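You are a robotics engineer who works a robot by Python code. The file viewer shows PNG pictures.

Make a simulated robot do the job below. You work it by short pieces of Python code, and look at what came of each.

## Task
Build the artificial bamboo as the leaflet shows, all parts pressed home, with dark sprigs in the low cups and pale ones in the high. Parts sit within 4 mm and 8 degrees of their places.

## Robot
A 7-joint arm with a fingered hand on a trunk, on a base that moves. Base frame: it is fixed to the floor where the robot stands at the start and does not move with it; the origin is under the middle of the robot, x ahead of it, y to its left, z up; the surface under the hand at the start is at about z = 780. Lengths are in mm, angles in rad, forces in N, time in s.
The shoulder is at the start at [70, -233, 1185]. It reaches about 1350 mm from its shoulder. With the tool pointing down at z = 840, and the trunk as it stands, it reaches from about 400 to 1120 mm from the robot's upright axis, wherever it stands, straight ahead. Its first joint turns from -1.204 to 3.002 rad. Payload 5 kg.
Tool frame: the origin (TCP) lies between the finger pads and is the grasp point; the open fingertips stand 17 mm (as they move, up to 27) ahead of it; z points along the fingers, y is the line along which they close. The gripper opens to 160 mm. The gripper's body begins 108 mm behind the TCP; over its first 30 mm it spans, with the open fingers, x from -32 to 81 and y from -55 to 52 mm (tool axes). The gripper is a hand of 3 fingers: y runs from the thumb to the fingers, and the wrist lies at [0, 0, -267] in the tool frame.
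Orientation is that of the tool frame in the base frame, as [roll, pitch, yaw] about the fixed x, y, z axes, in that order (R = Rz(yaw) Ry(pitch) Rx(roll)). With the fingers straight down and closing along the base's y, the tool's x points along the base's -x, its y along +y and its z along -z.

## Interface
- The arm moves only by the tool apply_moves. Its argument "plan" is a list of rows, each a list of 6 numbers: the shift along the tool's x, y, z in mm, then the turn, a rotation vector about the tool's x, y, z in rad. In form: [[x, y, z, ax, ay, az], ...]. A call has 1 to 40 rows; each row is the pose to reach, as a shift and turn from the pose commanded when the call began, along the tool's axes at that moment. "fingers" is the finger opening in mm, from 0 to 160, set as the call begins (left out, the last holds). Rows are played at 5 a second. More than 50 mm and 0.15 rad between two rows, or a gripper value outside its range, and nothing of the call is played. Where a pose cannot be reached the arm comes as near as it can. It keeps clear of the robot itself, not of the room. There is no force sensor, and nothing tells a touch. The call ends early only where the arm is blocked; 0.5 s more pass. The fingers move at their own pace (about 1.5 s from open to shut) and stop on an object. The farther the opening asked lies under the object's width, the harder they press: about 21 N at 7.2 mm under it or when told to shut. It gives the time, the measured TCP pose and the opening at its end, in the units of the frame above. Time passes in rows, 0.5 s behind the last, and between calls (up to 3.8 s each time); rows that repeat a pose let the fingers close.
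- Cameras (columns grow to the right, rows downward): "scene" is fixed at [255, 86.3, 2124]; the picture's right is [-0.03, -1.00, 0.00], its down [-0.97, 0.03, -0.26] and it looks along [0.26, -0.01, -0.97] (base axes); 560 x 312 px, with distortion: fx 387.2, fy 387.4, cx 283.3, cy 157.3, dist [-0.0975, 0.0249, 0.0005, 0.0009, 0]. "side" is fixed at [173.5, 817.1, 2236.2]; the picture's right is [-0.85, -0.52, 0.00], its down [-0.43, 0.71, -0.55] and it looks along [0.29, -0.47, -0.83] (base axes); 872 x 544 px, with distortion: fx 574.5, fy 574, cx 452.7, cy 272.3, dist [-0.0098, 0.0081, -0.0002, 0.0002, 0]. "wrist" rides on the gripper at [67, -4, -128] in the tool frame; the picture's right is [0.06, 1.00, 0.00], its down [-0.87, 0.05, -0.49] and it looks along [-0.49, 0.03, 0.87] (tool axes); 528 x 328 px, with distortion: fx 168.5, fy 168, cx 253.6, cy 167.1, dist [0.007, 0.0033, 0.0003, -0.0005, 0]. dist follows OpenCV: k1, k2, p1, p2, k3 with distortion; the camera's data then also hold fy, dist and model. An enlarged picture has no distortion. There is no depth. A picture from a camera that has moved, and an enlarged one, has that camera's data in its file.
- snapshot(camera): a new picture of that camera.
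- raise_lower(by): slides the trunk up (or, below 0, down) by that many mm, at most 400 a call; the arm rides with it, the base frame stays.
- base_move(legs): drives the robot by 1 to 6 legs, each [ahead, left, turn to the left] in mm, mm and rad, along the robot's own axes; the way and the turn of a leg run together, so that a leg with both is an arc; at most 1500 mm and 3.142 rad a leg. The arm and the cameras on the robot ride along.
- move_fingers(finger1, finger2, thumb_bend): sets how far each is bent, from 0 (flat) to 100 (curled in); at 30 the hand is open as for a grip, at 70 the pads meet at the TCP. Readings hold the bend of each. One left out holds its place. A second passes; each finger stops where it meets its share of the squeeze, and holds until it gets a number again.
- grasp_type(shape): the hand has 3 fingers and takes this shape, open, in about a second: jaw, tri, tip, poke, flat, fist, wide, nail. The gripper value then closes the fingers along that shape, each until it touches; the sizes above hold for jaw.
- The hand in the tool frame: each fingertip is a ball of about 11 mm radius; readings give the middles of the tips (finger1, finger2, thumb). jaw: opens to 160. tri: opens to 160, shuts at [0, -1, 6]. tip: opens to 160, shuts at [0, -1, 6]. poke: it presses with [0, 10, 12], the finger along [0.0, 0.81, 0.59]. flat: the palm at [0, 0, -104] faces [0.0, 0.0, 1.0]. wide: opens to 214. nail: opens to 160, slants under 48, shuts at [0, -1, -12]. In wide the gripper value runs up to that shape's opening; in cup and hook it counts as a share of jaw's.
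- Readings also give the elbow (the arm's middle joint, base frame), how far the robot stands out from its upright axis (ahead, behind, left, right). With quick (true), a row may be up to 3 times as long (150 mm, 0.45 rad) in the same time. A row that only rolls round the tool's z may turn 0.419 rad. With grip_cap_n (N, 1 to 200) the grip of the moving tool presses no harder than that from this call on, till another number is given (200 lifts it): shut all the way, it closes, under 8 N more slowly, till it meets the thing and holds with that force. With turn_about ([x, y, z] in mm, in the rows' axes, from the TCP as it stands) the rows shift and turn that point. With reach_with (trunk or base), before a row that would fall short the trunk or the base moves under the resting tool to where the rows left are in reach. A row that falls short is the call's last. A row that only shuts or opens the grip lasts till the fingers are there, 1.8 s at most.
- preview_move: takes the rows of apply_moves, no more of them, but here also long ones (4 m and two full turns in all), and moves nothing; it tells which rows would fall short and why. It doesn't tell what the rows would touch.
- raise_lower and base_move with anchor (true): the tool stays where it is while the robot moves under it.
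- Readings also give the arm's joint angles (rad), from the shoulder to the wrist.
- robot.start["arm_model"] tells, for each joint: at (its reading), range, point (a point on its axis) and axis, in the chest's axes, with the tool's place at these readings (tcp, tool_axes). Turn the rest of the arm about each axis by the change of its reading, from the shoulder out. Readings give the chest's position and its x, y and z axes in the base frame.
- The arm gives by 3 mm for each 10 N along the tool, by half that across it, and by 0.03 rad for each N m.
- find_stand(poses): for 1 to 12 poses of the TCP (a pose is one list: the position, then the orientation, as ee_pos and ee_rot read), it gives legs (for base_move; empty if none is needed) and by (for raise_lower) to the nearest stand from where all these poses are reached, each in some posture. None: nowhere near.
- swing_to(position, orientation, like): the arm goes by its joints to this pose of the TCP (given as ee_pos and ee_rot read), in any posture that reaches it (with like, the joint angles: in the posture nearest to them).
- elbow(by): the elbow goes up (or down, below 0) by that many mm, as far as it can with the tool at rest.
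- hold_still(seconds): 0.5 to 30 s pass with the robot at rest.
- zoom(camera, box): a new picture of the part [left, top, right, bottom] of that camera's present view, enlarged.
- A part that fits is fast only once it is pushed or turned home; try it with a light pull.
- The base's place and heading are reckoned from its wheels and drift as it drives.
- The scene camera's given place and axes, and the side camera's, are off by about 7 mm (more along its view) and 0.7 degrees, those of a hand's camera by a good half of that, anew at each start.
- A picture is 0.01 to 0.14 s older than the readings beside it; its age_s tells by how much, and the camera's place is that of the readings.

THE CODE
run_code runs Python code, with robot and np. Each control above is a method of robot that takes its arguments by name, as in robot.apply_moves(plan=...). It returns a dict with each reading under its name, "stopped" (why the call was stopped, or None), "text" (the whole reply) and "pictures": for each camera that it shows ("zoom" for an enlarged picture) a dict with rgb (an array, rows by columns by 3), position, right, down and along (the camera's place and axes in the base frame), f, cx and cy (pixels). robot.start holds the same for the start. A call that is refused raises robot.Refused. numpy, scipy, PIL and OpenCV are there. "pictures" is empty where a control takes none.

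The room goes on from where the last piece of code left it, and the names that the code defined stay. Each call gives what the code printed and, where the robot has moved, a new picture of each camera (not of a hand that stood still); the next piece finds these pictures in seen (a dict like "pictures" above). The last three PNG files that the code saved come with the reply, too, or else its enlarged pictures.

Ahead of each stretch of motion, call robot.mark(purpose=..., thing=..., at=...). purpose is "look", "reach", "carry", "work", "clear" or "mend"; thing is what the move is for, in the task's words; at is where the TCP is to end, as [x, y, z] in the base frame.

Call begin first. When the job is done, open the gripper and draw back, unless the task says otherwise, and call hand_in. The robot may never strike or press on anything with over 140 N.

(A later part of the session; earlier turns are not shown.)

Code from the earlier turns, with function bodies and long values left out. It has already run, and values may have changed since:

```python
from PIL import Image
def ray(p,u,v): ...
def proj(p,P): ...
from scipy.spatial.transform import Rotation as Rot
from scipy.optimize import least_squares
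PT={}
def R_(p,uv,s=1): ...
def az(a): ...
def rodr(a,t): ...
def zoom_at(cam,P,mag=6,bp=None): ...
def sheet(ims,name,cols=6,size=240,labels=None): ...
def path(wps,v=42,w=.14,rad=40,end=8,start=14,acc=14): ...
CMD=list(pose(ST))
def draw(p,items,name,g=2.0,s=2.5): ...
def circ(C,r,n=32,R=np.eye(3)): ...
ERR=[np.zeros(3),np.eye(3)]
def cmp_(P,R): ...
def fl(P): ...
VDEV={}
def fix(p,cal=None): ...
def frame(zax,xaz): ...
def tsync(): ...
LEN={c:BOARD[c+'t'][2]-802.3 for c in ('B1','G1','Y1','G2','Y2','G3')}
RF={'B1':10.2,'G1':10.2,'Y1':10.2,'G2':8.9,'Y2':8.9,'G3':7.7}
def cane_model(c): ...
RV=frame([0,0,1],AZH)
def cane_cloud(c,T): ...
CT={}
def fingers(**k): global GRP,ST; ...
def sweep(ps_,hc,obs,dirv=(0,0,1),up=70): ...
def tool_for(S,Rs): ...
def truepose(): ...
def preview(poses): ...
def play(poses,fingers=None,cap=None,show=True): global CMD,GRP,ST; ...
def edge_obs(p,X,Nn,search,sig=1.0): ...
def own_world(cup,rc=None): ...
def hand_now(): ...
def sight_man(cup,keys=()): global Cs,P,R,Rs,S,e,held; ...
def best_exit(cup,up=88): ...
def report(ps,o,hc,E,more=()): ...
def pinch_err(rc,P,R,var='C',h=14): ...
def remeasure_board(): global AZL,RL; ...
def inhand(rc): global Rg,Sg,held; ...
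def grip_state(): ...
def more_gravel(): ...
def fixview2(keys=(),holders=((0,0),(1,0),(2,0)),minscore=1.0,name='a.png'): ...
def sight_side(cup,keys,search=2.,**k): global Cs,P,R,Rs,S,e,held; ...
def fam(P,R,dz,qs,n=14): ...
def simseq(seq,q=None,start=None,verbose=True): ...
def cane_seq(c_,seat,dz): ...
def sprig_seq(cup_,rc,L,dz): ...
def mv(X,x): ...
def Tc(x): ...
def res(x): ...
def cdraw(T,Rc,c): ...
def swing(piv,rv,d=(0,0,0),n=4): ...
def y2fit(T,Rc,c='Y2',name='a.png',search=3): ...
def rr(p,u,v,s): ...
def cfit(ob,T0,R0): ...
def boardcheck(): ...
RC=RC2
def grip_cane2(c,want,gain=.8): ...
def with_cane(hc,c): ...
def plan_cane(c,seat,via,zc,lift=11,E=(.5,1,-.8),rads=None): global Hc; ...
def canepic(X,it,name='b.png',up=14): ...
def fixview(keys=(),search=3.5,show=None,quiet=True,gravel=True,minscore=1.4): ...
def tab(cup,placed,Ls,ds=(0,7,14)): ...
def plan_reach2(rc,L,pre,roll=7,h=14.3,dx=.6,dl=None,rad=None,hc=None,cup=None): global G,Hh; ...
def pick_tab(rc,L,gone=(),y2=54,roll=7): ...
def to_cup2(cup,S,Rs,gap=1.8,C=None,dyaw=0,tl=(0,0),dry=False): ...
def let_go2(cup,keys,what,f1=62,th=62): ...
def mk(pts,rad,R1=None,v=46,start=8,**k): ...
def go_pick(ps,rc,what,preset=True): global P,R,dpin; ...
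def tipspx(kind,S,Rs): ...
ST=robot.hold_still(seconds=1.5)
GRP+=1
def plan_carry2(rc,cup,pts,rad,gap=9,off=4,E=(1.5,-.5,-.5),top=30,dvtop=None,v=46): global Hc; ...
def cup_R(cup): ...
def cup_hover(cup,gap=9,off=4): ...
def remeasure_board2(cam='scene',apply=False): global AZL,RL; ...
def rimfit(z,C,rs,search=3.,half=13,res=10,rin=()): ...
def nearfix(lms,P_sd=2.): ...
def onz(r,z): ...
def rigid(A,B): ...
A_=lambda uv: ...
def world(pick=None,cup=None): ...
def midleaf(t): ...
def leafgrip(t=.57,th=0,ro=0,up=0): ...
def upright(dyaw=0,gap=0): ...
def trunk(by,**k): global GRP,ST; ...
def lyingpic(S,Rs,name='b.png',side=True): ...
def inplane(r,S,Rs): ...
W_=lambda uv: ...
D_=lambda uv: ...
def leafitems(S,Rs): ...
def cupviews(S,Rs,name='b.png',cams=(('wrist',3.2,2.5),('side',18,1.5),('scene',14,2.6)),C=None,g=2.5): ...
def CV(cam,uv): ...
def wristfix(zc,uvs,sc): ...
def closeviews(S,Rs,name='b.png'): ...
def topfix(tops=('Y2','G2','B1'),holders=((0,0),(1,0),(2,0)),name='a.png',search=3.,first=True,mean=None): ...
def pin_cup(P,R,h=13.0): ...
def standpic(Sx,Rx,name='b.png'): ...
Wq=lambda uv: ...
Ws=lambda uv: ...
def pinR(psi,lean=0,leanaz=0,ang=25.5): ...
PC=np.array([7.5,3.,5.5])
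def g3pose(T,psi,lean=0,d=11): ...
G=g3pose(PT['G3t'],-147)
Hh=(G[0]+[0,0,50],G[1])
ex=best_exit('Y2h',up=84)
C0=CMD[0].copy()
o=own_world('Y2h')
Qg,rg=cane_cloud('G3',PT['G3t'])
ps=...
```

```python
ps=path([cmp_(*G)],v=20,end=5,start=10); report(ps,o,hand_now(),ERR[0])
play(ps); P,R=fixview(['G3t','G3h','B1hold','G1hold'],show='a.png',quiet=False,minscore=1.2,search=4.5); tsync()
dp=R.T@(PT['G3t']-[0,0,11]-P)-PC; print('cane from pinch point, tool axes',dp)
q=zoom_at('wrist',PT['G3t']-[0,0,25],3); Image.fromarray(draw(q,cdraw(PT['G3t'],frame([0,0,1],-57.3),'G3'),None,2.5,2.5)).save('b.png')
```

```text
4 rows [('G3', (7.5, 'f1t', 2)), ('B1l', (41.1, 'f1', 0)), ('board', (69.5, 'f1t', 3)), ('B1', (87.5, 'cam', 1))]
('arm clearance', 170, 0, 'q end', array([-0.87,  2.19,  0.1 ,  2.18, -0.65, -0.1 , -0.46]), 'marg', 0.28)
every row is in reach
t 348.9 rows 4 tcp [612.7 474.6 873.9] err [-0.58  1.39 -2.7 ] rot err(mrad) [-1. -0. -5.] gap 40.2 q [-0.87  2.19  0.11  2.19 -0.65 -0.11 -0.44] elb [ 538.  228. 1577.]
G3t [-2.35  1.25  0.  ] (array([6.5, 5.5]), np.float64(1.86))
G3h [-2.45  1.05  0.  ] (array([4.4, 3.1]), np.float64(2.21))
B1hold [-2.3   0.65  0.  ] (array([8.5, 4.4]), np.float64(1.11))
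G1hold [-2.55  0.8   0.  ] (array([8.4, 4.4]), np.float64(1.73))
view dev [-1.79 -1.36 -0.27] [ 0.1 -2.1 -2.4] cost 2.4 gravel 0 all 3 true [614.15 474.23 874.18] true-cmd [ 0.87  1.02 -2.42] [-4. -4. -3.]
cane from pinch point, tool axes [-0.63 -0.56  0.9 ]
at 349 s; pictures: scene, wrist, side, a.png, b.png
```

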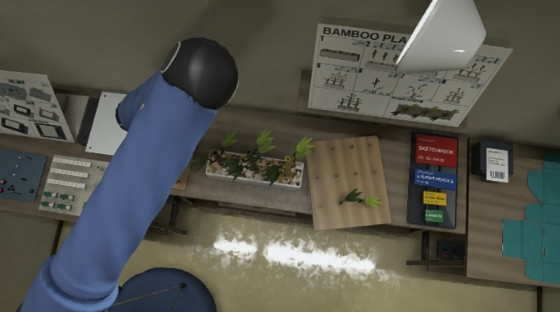

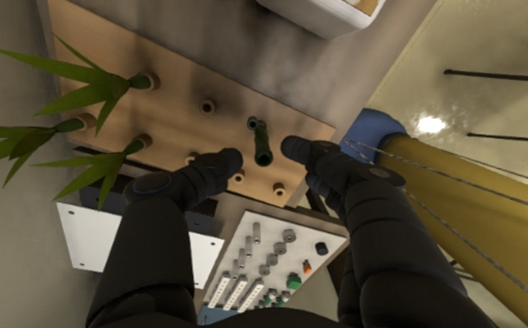

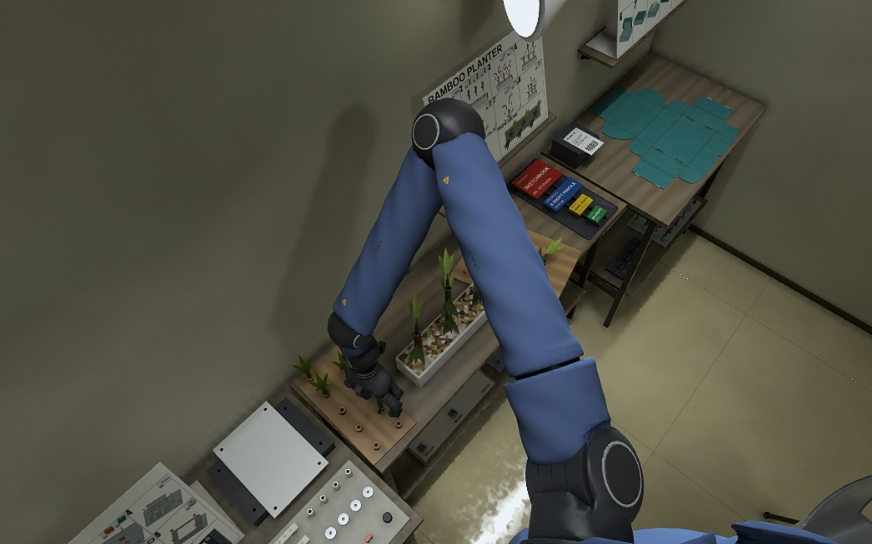

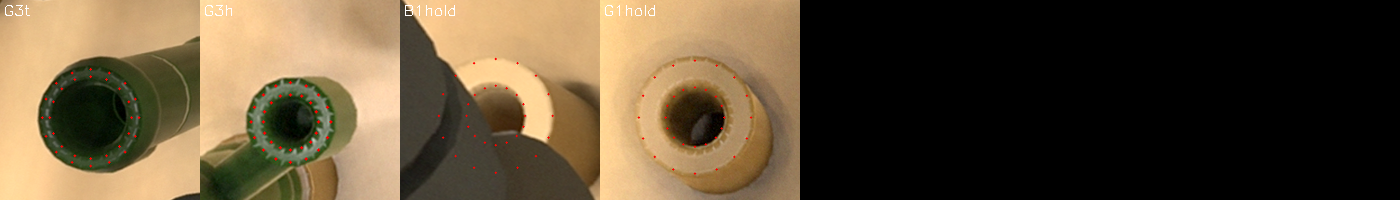

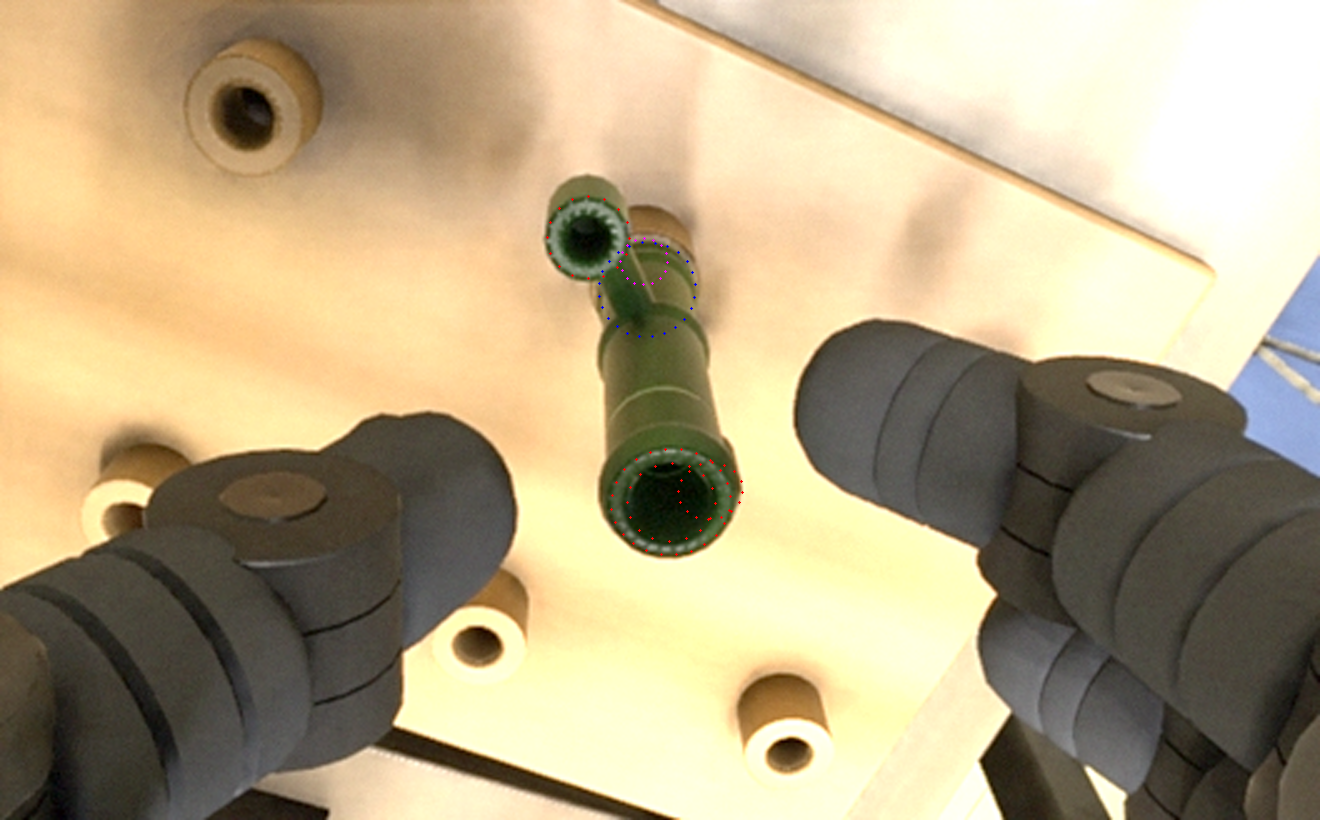

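```python
play([(CMD[0]+R@np.array([-.6,-.3,0])+[0,0,-3],CMD[1])]); vd=VDEV[GRP-1].copy()
fingers(finger1=75,thumb_bend=73)
P,R=fixview(['G1hold','B1hold'],show='c.png',quiet=False,minscore=1.2,search=4.5)
q=zoom_at('wrist',PT['G3t']-[0,0,25],3); Image.fromarray(draw(q,cdraw(PT['G3t'],frame([0,0,1],-57.3),'G3'),None,2.5,2.5)).save('b.png')
```

```text
t 349.4 rows 1 tcp [613.9 476.3 872.9] err [ 0.4   2.45 -0.7 ] rot err(mrad) [-1.  2. -5.] gap 40.2 q [-0.88  2.19  0.11  2.19 -0.65 -0.11 -0.44] elb [ 540.  230. 1578.]
bend [66.0, 48.0, 72.0] tips [[15.3, 20.3, 5.5], [-14.9, 55.0, 5.0], [-0.2, -5.5, 3.6]] gap 15.1
G1hold [-2.05  2.05  0.  ] (array([8.4, 4.4]), np.float64(1.65))
B1hold [-2.1  2.3  0. ] (array([8.8, 4.6]), np.float64(2.18))
view dev [-1.38 -1.77 -0.59] [ 2.1 -1.9  0.5] cost 2.2 gravel 0 all 2 true [614.82 474.36 871.61] true-cmd [ 1.32  0.51 -1.99] [-7. -2. -5.]
at 351 s; pictures: scene, wrist, side, c.png, b.png
```

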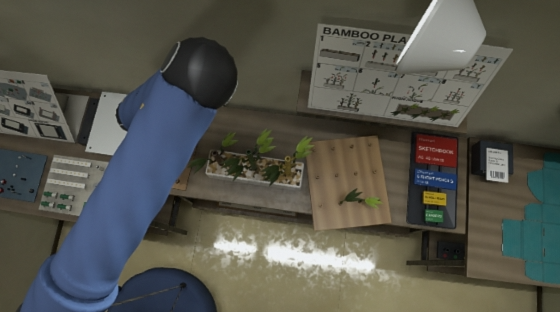

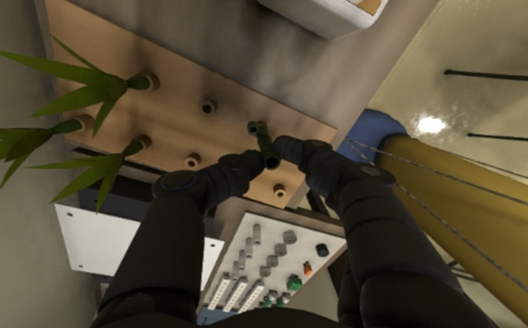

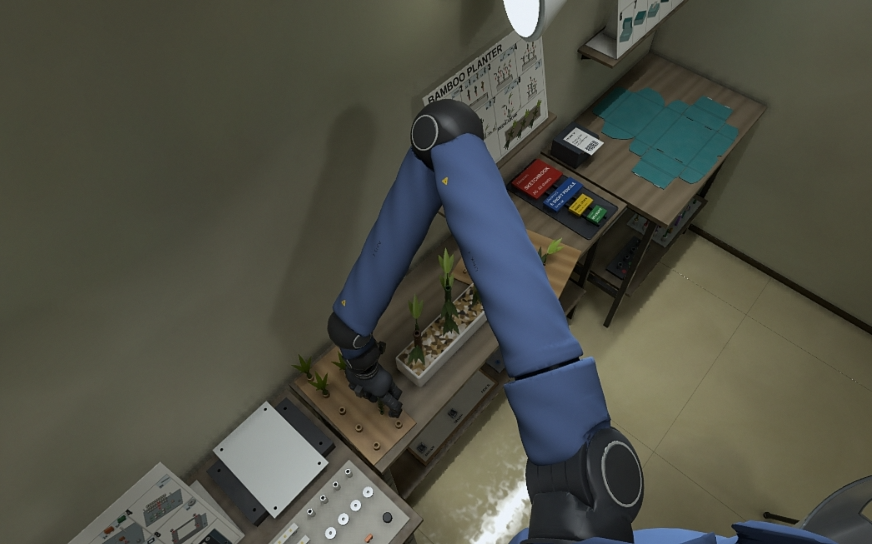

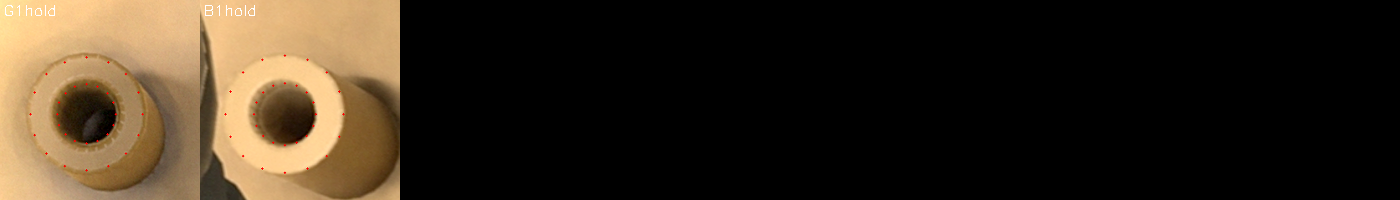

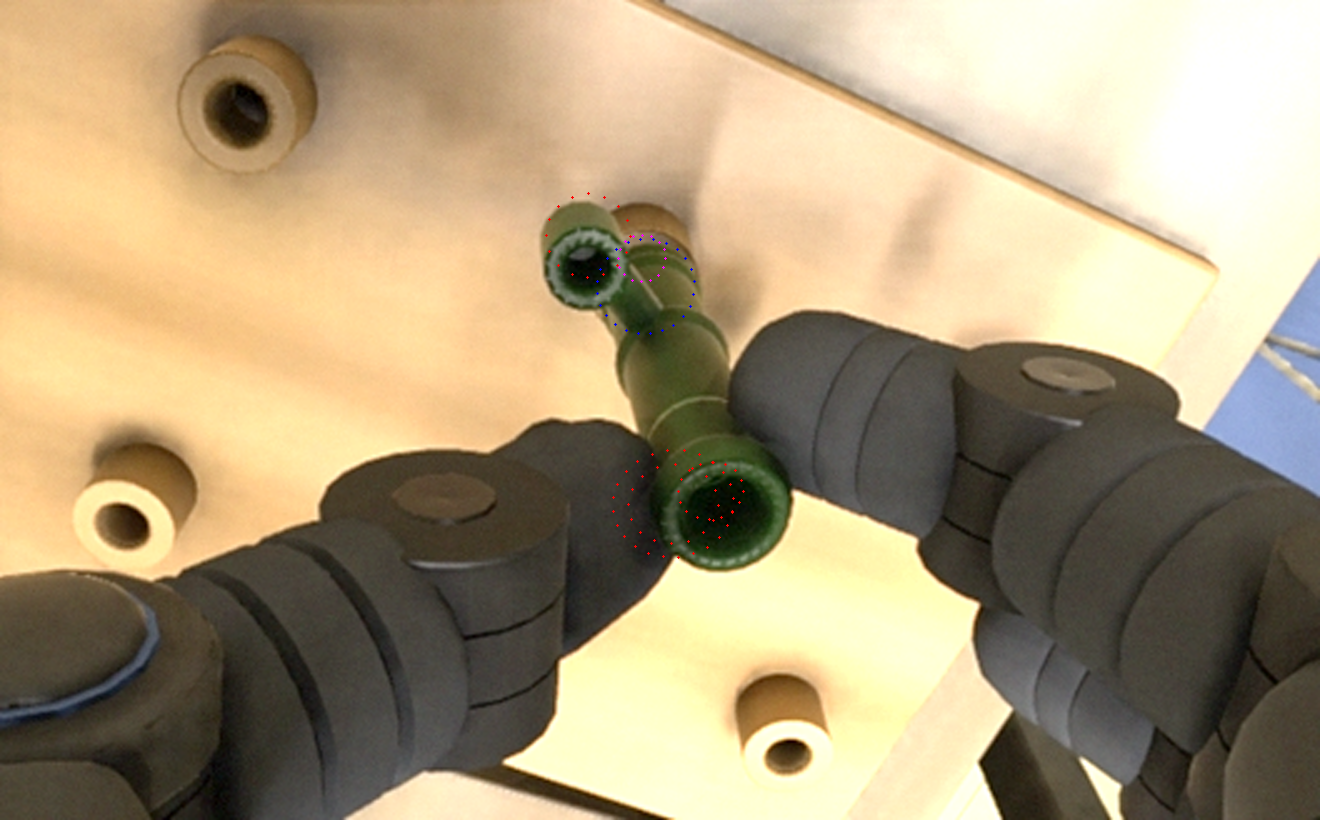

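```python
M3=cane_model('G3')
def fitG3(ob,T0,R0,prior=(3,3,1.5,.1,.1,.3)):
    def res(x):
        R_=Rot.from_rotvec(x[3:]).as_matrix()@R0
        return np.concatenate([np.cross(T0+x[:3]+R_@np.array(m,float)-o_,d)/s for m,(o_,d),s in ob]+[x/np.array(prior)])
    s=least_squares(res,np.zeros(6),loss='soft_l1',x_scale=[1,1,1,.01,.01,.03]); x=s.x; T=T0+x[:3]; R_=Rot.from_rotvec(x[3:]).as_matrix()@R0
    C=np.linalg.inv(s.jac.T@s.jac); tip=lambda x:T0+x[:3]+Rot.from_rotvec(x[3:]).as_matrix()@R0@[0,0,-LEN['G3']-12]; J=np.array([(tip(x+np.eye(6)[i]*1e-4)-tip(x))/1e-4 for i in range(6)]).T
    print('resid',[round(float(np.linalg.norm(s.fun[3*i:3*i+3])*o_[2]),2) for i,o_ in enumerate(ob)],'top',T,'tilt',np.degrees(R_[:2,2]),'yaw',round(np.degrees(np.arctan2(R_[1,0],R_[0,0])),1),'peg sd',np.sqrt(np.diag(J@C@J.T))); return T,R_
HG3=PT['G3t']*[1,1,0]+[0,0,802.3]
ob=[(M3['t'],R_(q,(722,514),2.5),.2),(M3['h'],R_(q,(586,268),2.5),.2),((0,0,-LEN['G3']-5),(HG3,np.array([0,0,1.])),.3)]
T,Rc=fitG3(ob,PT['G3t'],frame([0,0,1],-57.3),prior=(6,6,.6,.1,.1,.3)); held=(R.T@(T-P),R.T@Rc); print(held[0],'tips in cane axes',[(held[1].T@(np.array(x)-held[0])).round(1) for x in ST['fingertips']])
s=zoom_at('side',T-[0,0,40],12)
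Image.fromarray(np.hstack([draw(q,cdraw(T,Rc,'G3'),None,2.5,2.5)[:816,300:1100],draw(s,cdraw(T,Rc,'G3'),None,2.5,1.5)[:816,350:950]])).save('b.png')
```

```text
resid [0.15, 0.18, 0.07] top [607.04 467.5  878.56] tilt [-3.9   0.24] yaw -46.1 peg sd [0.33 0.33 0.62]
[ 5.81  8.61 -6.92] tips in cane axes [array([  0. , -15.6, -11.7]), array([-44.8, -25.4,  -8.4]), array([  3. ,  14.4, -11.4])]
at 351 s; pictures: b.png
```

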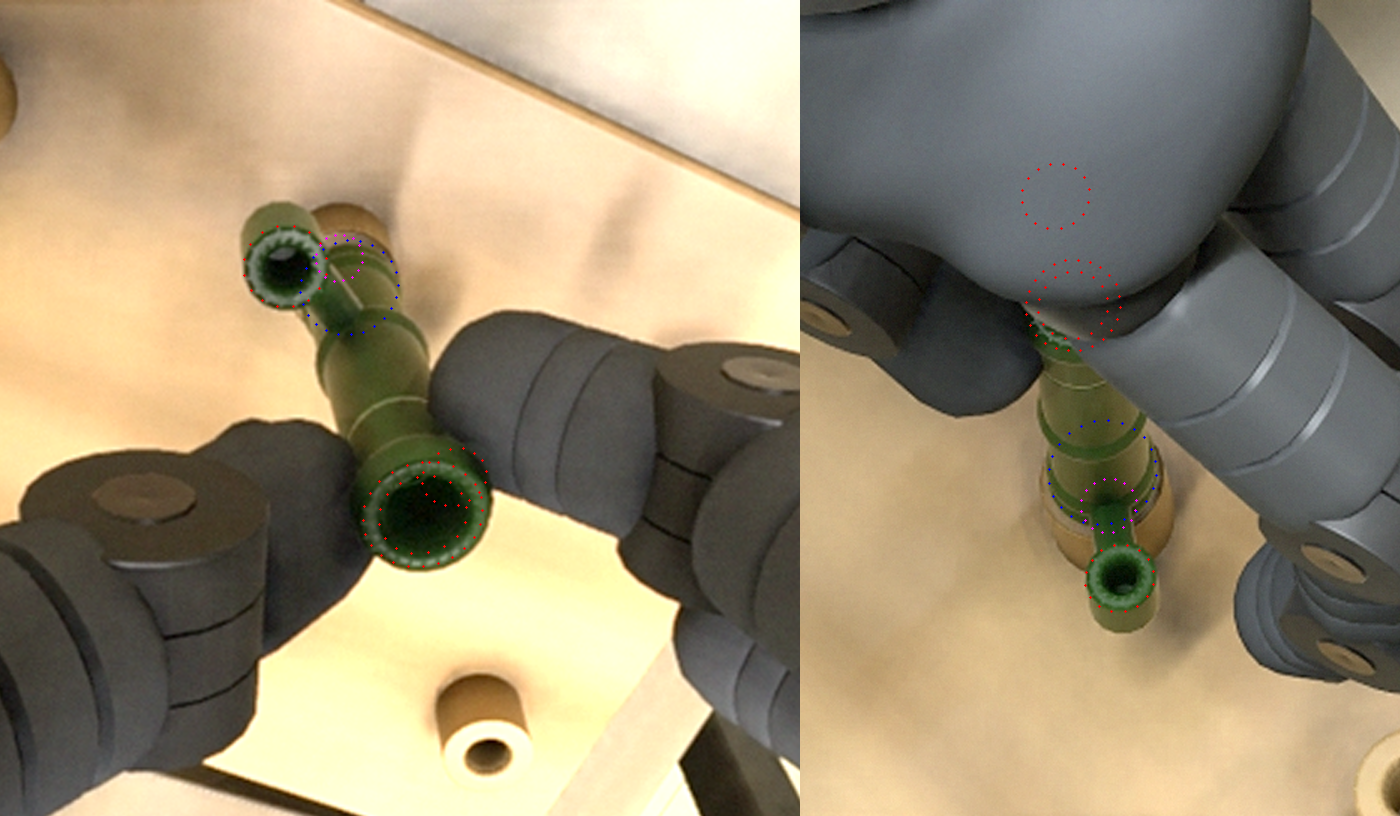

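```python
robot.mark(purpose='carry',thing='thin green cane onto the middle green cane',at=fl(tool_for(CT['G3'],RV)[0]))
rv=np.cross(Rc[:,2],[0,0,1.]); piv=T+Rc@[0,0,-LEN['G3']-5]; L=swing(piv,rv,n=2)
L+=[(L[-1][0]+[0,0,z],L[-1][1]) for z in (4,10,18,28)]
assert preview(L).startswith('every row'); play(L); print(ST['fingertips'])
P,R=fixview(['G1hold','B1hold','Y1hold'],show='c.png',quiet=False,minscore=1.2,search=4.5); T,Rc=P+R@held[0],R@held[1]
def g3pic(T,Rc,C=None,name='b.png',mw=3.5,ms=12):
    it=cdraw(T,Rc,'G3')+([(circ(C,5.1),(0,255,255)),(circ(C,8.3),(0,255,255))] if C is not None else [])
    g3pic.q=q=zoom_at('wrist',T+Rc@[0,0,-35],mw); g3pic.s=s=zoom_at('side',T+Rc@[0,0,-55],ms)
    Image.fromarray(np.hstack([draw(q,it,None,2.5,2.5)[:816,300:1100],draw(s,it,None,2.5,1.5)[:816,350:950]])).save(name)
Gq=lambda uv:R_(g3pic.q,(uv[0]+300,uv[1]),2.5); Gs=lambda uv:R_(g3pic.s,(uv[0]-800+350,uv[1]),1.5)
g3pic(T,Rc,HG3)
```

```text
t 352.3 rows 6 tcp [618.6 473.5 899.7] err [ 0.05 -0.04 -1.61] rot err(mrad) [ 1. -3.  0.] gap 15.5 q [-0.82  2.2   0.1   2.17 -0.69  0.02 -0.45] elb [ 532.  232. 1597.]
[[14.3, 22.0, 6.1], [-14.9, 55.0, 5.0], [0.7, -3.9, 0.7]]
G1hold [-1.2  4.9  0. ] (array([8.4, 4.3]), np.float64(1.7))
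B1hold [-0.35  4.85  0.  ] (array([8.8, 4.6]), np.float64(2.13))
Y1hold [ 2.4 -4.3  0. ] (array([8.7, 4.6]), np.float64(0.28))
view dev [-0.16 -3.63 -1.84] [ 4.1  1.4 -3.5] cost 7.9 gravel 0 all 2 true [619.3  471.85 897.88] true-cmd [ 0.74 -1.69 -3.42] [-5. -4.  4.]
at 352 s; pictures: scene, wrist, side, c.png, b.png
```

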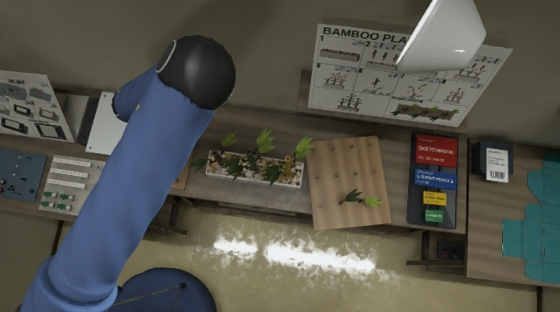

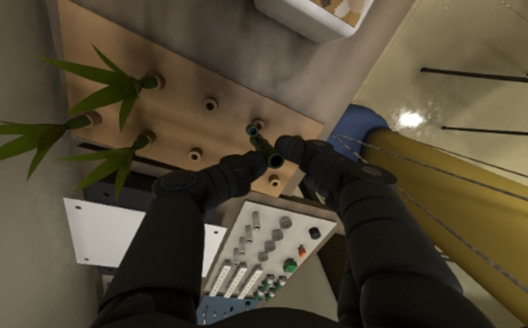

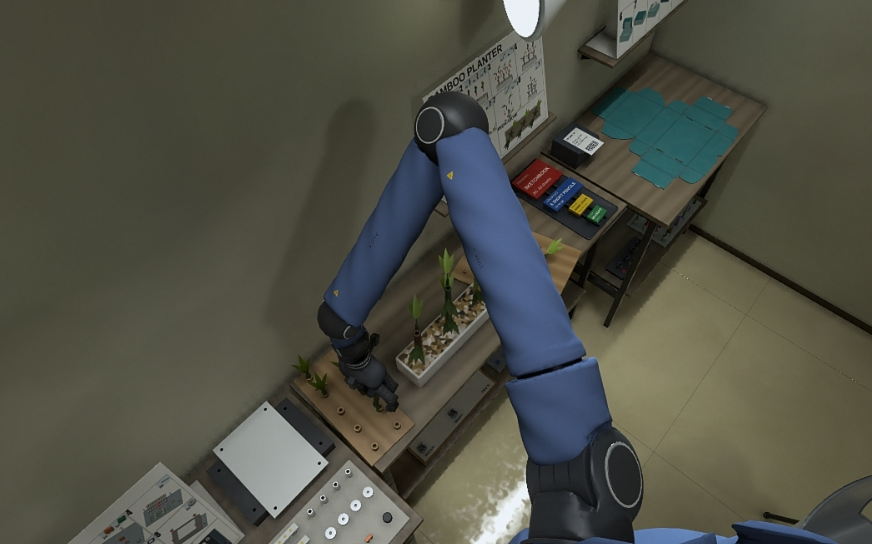

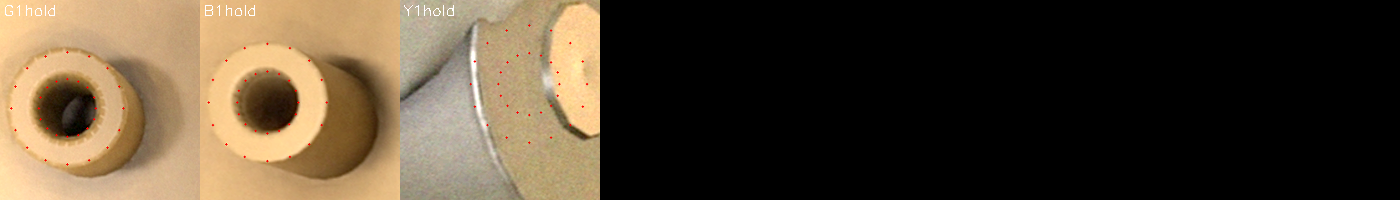

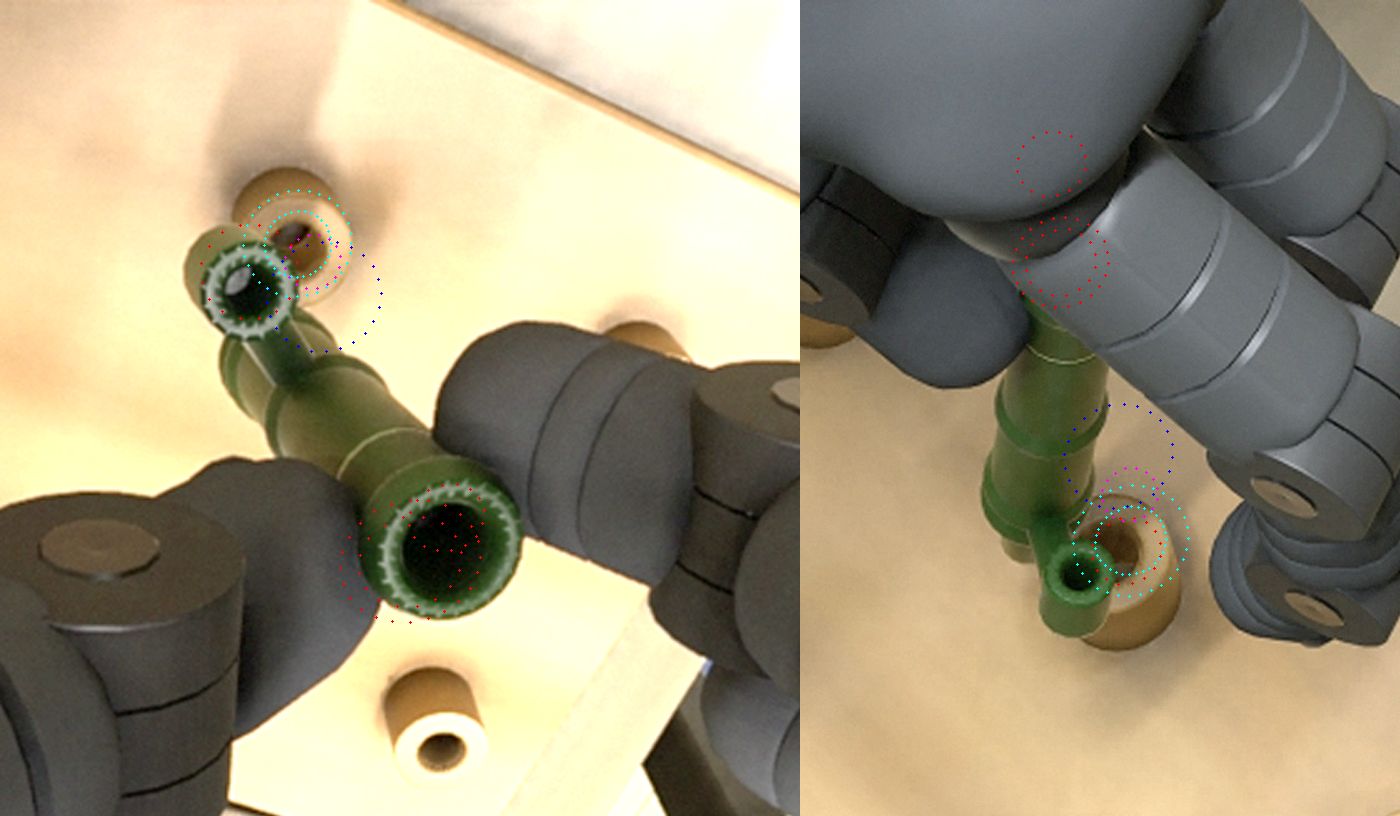

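```python
VDEV[GRP]=np.array([-1.4,-1.6,-.6,.002,-.002,0]); P,R=truepose()
ob=[(M3['t'],Gq((448,550)),.2),(M3['h'],Gq((248,291)),.2),(M3['l'],Gs((1078,571)),.3),(M3['f'],Gs((1039,490)),.5),(M3['f'],Gq((278,367)),.5)]
T,Rc=fitG3(ob,P+R@held[0],R@held[1],prior=(6,6,3,.3,.3,.3)); held=(R.T@(T-P),R.T@Rc); print(held[0],'tips in cane axes',[(held[1].T@(np.array(x)-held[0])).round(1) for x in ST['fingertips']]); g3pic(T,Rc)
T_=tool_for(CT['G3'],RV); print(T_[0],T_[1][:,2],T_[1][:,0])
```

```text
resid [0.15, 0.19, 0.06, 0.77, 0.79] top [610.71 464.75 907.95] tilt [-5.5  -9.41] yaw -44.0 peg sd [0.56 0.7  0.68]
[ 8.52 11.64 -9.46] tips in cane axes [array([ -2. , -14.9, -12.5]), array([-45.4, -22. ,  -9.4]), array([  3.5,  14.3, -13.8])]
[ 579.94  204.08 1113.63] [-0.19 -0.12 -0.97] [-0.06 -0.99  0.13]
at 352 s; pictures: b.png
```

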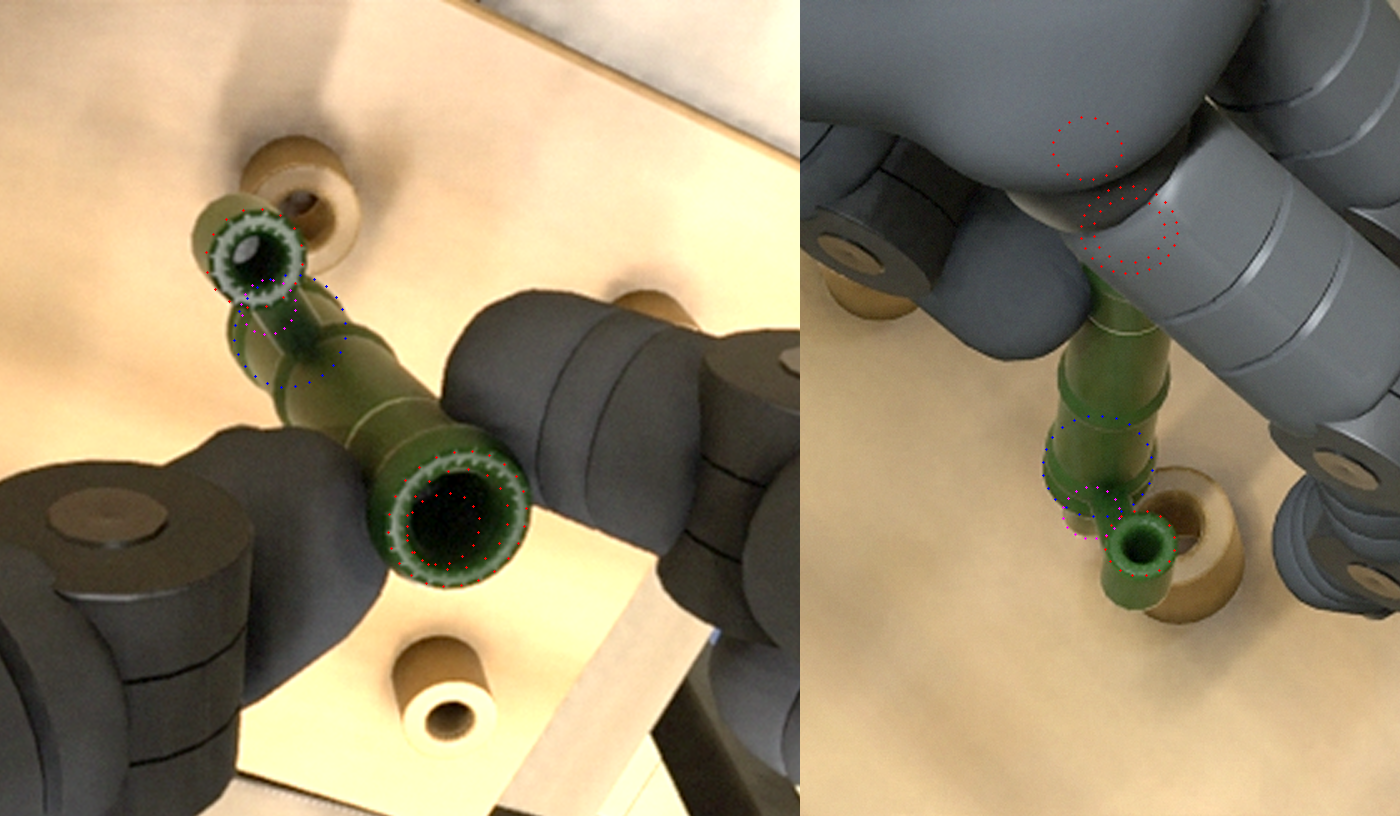

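```python
tsync(); o={k:v for k,v in world().items() if isinstance(k,str)}
print(sweep((P,R),with_cane(hand_now(),'G3'),o,up=140)[:2])
trunk(140); print(ST['fingertips'])
E=np.array([1.,.5,-1.5]); H_=tool_for(CT['G2']+[0,0,LEN['G3']+12+11],RV); Hc=(H_[0]-E,H_[1]); C0=CMD[0].copy()
ps=mk([((612,420,1125),.4),((592,270,1168),.9),(Hc[0]+[0,0,24],1),(Hc[0],1)],[60,50,16],R1=Hc[1],v=42,start=14,end=6,acc=12)
report(ps,o,with_cane(hand_now(),'G3'),E,[(Hc[0]-[0,0,30],Hc[1])])
print(sweep(T_,hand_now(),o,up=21))
```

```text
[('board', 33.2, 'cane'), ('B1l', 40.4, 'f1')]
trunk moved 138.0 tcp [ 619.2  474.2 1038.3] err [ 0.65  0.66 -1.01] None q [-0.81  2.2   0.1   2.17 -0.69  0.02 -0.45]
[[14.3, 22.0, 6.1], [-14.9, 55.0, 5.0], [0.7, -3.9, 0.7]]
12 rows [('G2', (9.6, 'cane', 11)), ('G2h', (20.5, 'cane', 11)), ('G2l', (35.4, 'cane', 11)), ('B1l', (74.7, 'cane', 2)), ('B1h', (81.9, 'cane', 7)), ('B1', (93.4, 'cane', 5))]
('arm clearance', 127, 15, 'q end', array([-0.26,  2.11, -0.51,  2.03, -0.87,  0.21, -0.7 ]), 'marg', 0.32)
every row is in reach
[('G2h', 46.2, 'tht'), ('G2l', 50.1, 'f2t'), ('G2', 52.5, 'tht')]
at 355 s; pictures: scene, wrist, side
```

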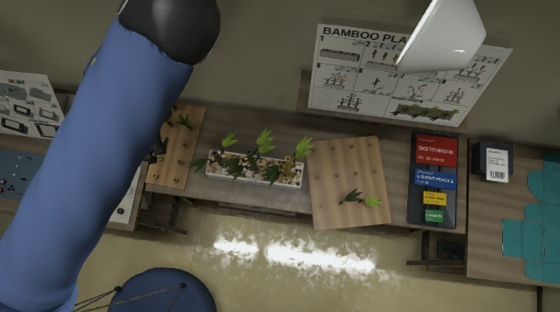

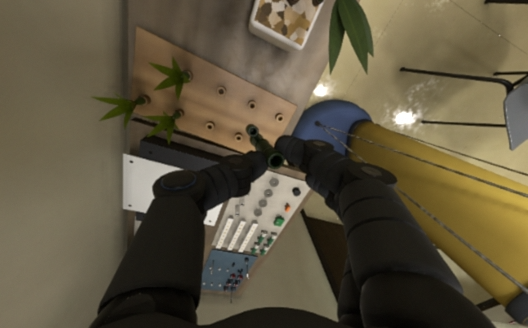

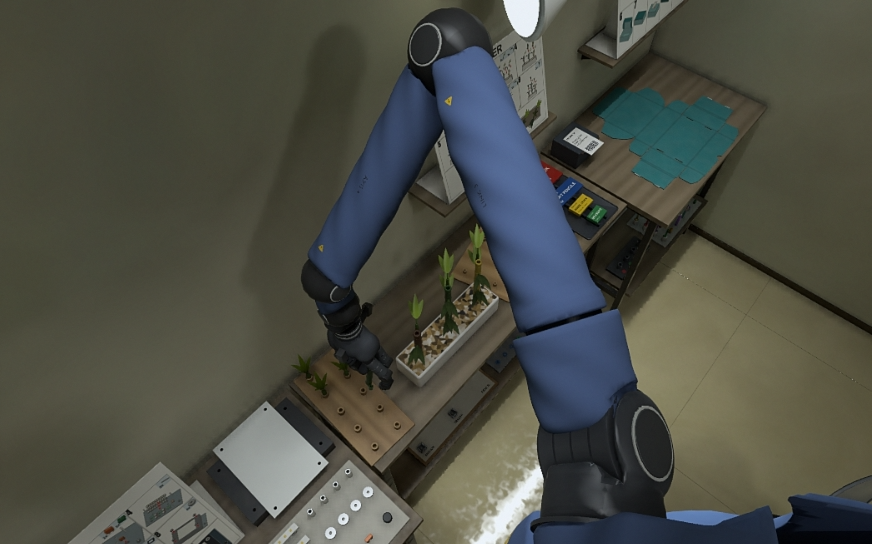

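```python
play(ps); print(ST['fingertips'])
P,R=topfix(tops=('Y2','B1'),holders=(),search=3.5); T,Rc=P+R@held[0],R@held[1]; g3pic(T,Rc,CT['G2'],mw=4,ms=14)
```

```text
t 357.4 rows 12 tcp [ 580.1  204.8 1137.1] err [ 1.16  1.22 -1.03] rot err(mrad) [-1. -3. -4.] gap 15.1 q [-0.22  2.16 -0.53  2.07 -0.87  0.25 -0.68] elb [ 376.  145. 1815.]
[[14.3, 22.0, 6.1], [-14.9, 55.0, 5.0], [0.7, -3.9, 0.7]]
view dev [-0.53 -0.73 -1.62] [ 2.5 -4.3 -0.9] cost 8.2 gravel 8 all 8 true [ 579.6   203.58 1137.69] true-cmd [ 0.66  0.   -0.44] [-5. -9.  1.]
 topfix dev [-1.27 -0.96 -1.78] [ 1.9 -2.6 -0.3] cost 7.4 [('g-140_22', 0.08), ('g-85_-22', 0.1), ('g-57_-22', 0.14), ('g-30_-22', 0.14), ('g30_22', 0.11), ('g57_-22', 0.06), ('g57_22', 0.03), ('g85_22', 0.13), ('Y2', 0.03)] true-cmd [ 1.17 -0.2  -0.43] [-4. -7.  1.]
at 357 s; pictures: scene, wrist, side, a.png, b.png
```

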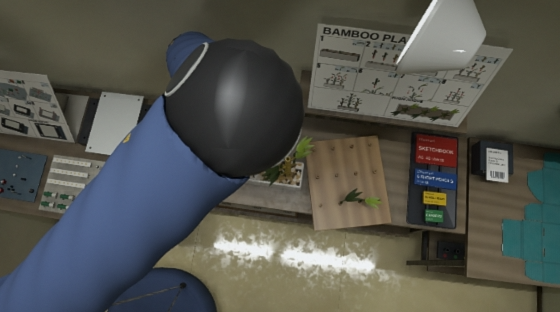

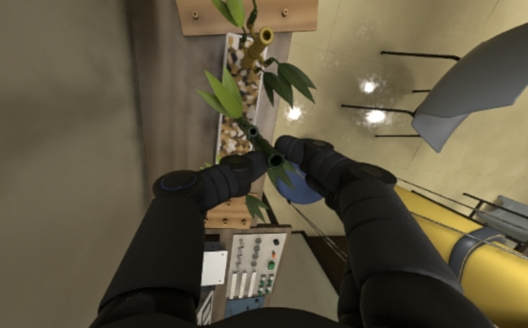

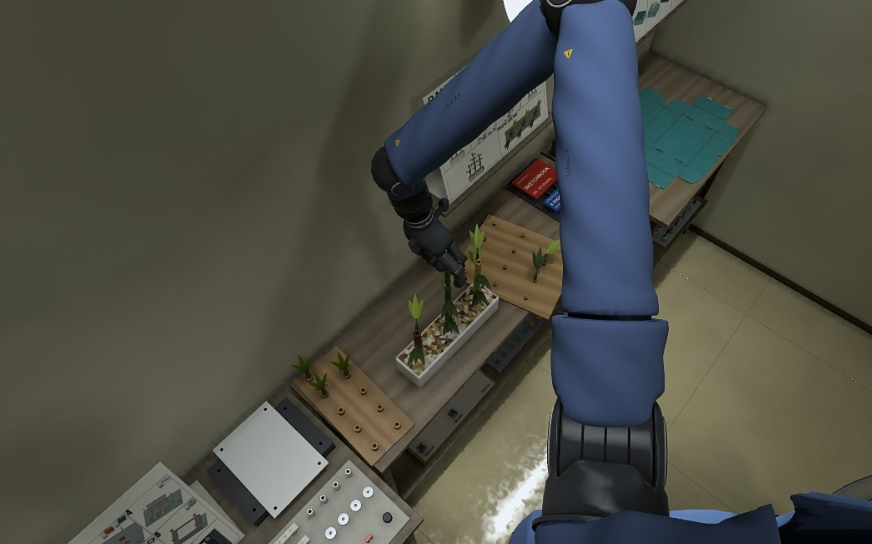

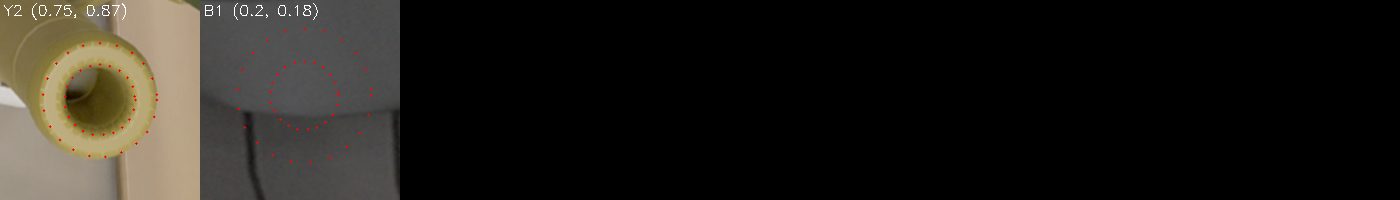

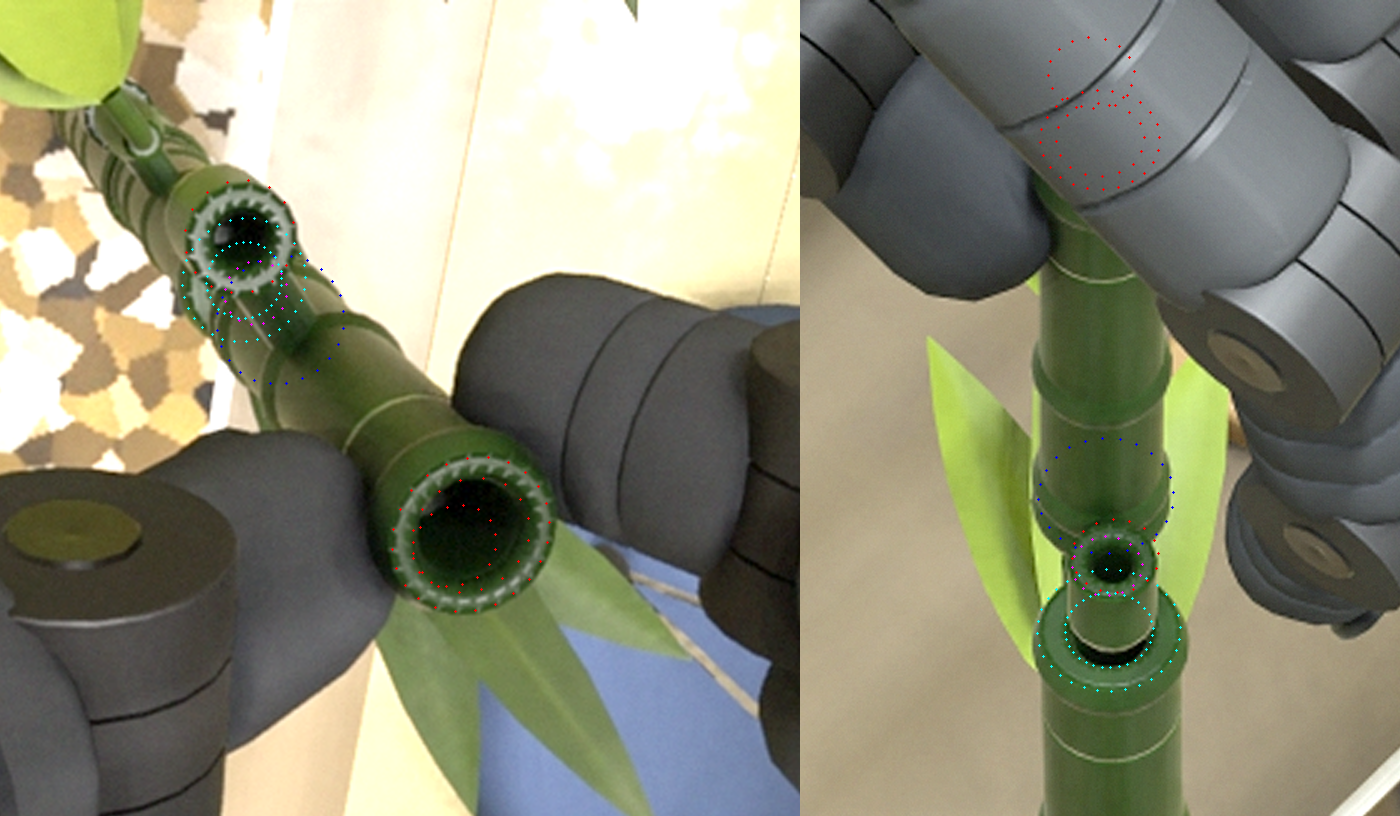

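```python
def ringpts(T,Rc,z,r,o_,angs):
    C=T+Rc@[0,0,z]; ax=Rc[:,2]; m=o_-C; m-=ax*(m@ax); m/=np.linalg.norm(m); n=np.cross(ax,m); a=np.radians(angs)
    Nn=np.cos(a)[:,None]*m+np.sin(a)[:,None]*n; return C+r*Nn,Nn
def edgefit(T0,R0,pts,rings,prior=(2,2,2,.05,.05,.1),searches=(1.,.5,.35),tipz=None):
    """rings: (picture, z, r, angles)"""
    x=np.zeros(6); tipz=-LEN['G3']-12 if tipz is None else tipz
    def Tx(x): return T0+x[:3],Rot.from_rotvec(x[3:]).as_matrix()@R0
    for sr in searches:
        EE=[]
        for p,z,r,angs in rings:
            q=fix(p); X,Nn=ringpts(*Tx(x),z,r,q['position'],angs); E_=edge_obs(p,X,Nn,sr); EE.append((q['position'],np.array([ray(q,*e_[0])[1] for e_ in E_]),np.array([min(1,e_[1]/2.5) for e_ in E_]),[e_[0] for e_ in E_]))
        def res(x):
            T,R_=Tx(x); out=[np.cross(T+R_@np.array(m,float)-o_,d)/s for m,(o_,d),s in pts]
            for (p,z,r,angs),(o_,rays,w,_) in zip(rings,EE):
                X,Nn=ringpts(T,R_,z,r,o_,angs); Y=o_+rays*np.einsum('ij,ij->i',X-o_,rays)[:,None]; out.append(w*np.einsum('ij,ij->i',Y-X,Nn)/.25)
            return np.concatenate(out+[x/np.array(prior)])
        s=least_squares(res,x,loss='soft_l1',x_scale=[1,1,1,.01,.01,.03]); x=s.x
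    T,R_=Tx(x); C=np.linalg.inv(s.jac.T@s.jac); tip=lambda x:Tx(x)[0]+Tx(x)[1]@[0,0,tipz]; J=np.array([(tip(x+np.eye(6)[i]*1e-4)-tip(x))/1e-4 for i in range(6)]).T; n=3*len(pts)
    print('pts',[round(float(np.linalg.norm(s.fun[3*i:3*i+3])*o_[2]),2) for i,o_ in enumerate(pts)],'edges',(s.fun[n:-6]*.25).round(2),'\ntop',T,'tilt',np.degrees(R_[:2,2]),'yaw',round(np.degrees(np.arctan2(R_[1,0],R_[0,0])),1),'peg sd',np.sqrt(np.diag(J@C@J.T)))
    edgefit.uv=[e_[3] for e_ in EE]; return T,R_
def seeG3(T,Rc,fa=(-110,-95,-80,-65,65,80,95,110)):
    zw=zoom_at('wrist',T+Rc@[0,0,-45],5); zs=zoom_at('side',T+Rc@[0,0,-65],16); pts=[]; ims=[]
    X=T; Q,v=rimfit(zw,X,np.arange(6.1,6.9,.15),1.5,half=10,res=10,rin=np.arange(5.2,5.8,.15)); pts.append((M3['t'],ray(fix(zw),*proj(fix(zw),Q)[0]),.2)); ims.append(v)
    for p,k in ((zw,'h'),(zs,'l')):
        X=T+Rc@M3[k]; Q,v=rimfit(p,X,np.arange(4.2,5.1,.15),1.5,half=10,res=10,rin=np.arange(2.4,3.3,.15)); pts.append((M3[k],ray(fix(p),*proj(fix(p),Q)[0]),.2)); ims.append(v)
    sheet(ims,'a.png',3,250,['t','h','l'])
    return edgefit(T,Rc,pts,[(zw,M3['f'][2],7.55,fa),(zs,M3['f'][2],7.55,(-100,-85,-70,-55,55,70,85,100))])
T,Rc=seeG3(T,Rc); held=(R.T@(T-P),R.T@Rc); e=T+Rc@[0,0,-LEN['G3']-12]-CT['G2']; print('peg tip - seat',e); g3pic(T,Rc,CT['G2'],mw=6,ms=20)
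```

```text
pts [0.12, 0.24, 0.09] edges [ 0.03  0.22  0.24  0.    0.29  0.12  0.13 -0.15  0.26  0.13  0.06  0.12  0.16  0.09  0.07  0.17] 
top [ 569.47  197.31 1149.39] tilt [-0.9  -0.08] yaw -55.4 peg sd [0.27 0.35 0.33]
peg tip - seat [ 1.04 -0.34 11.3 ]
at 357 s; pictures: a.png, b.png
```

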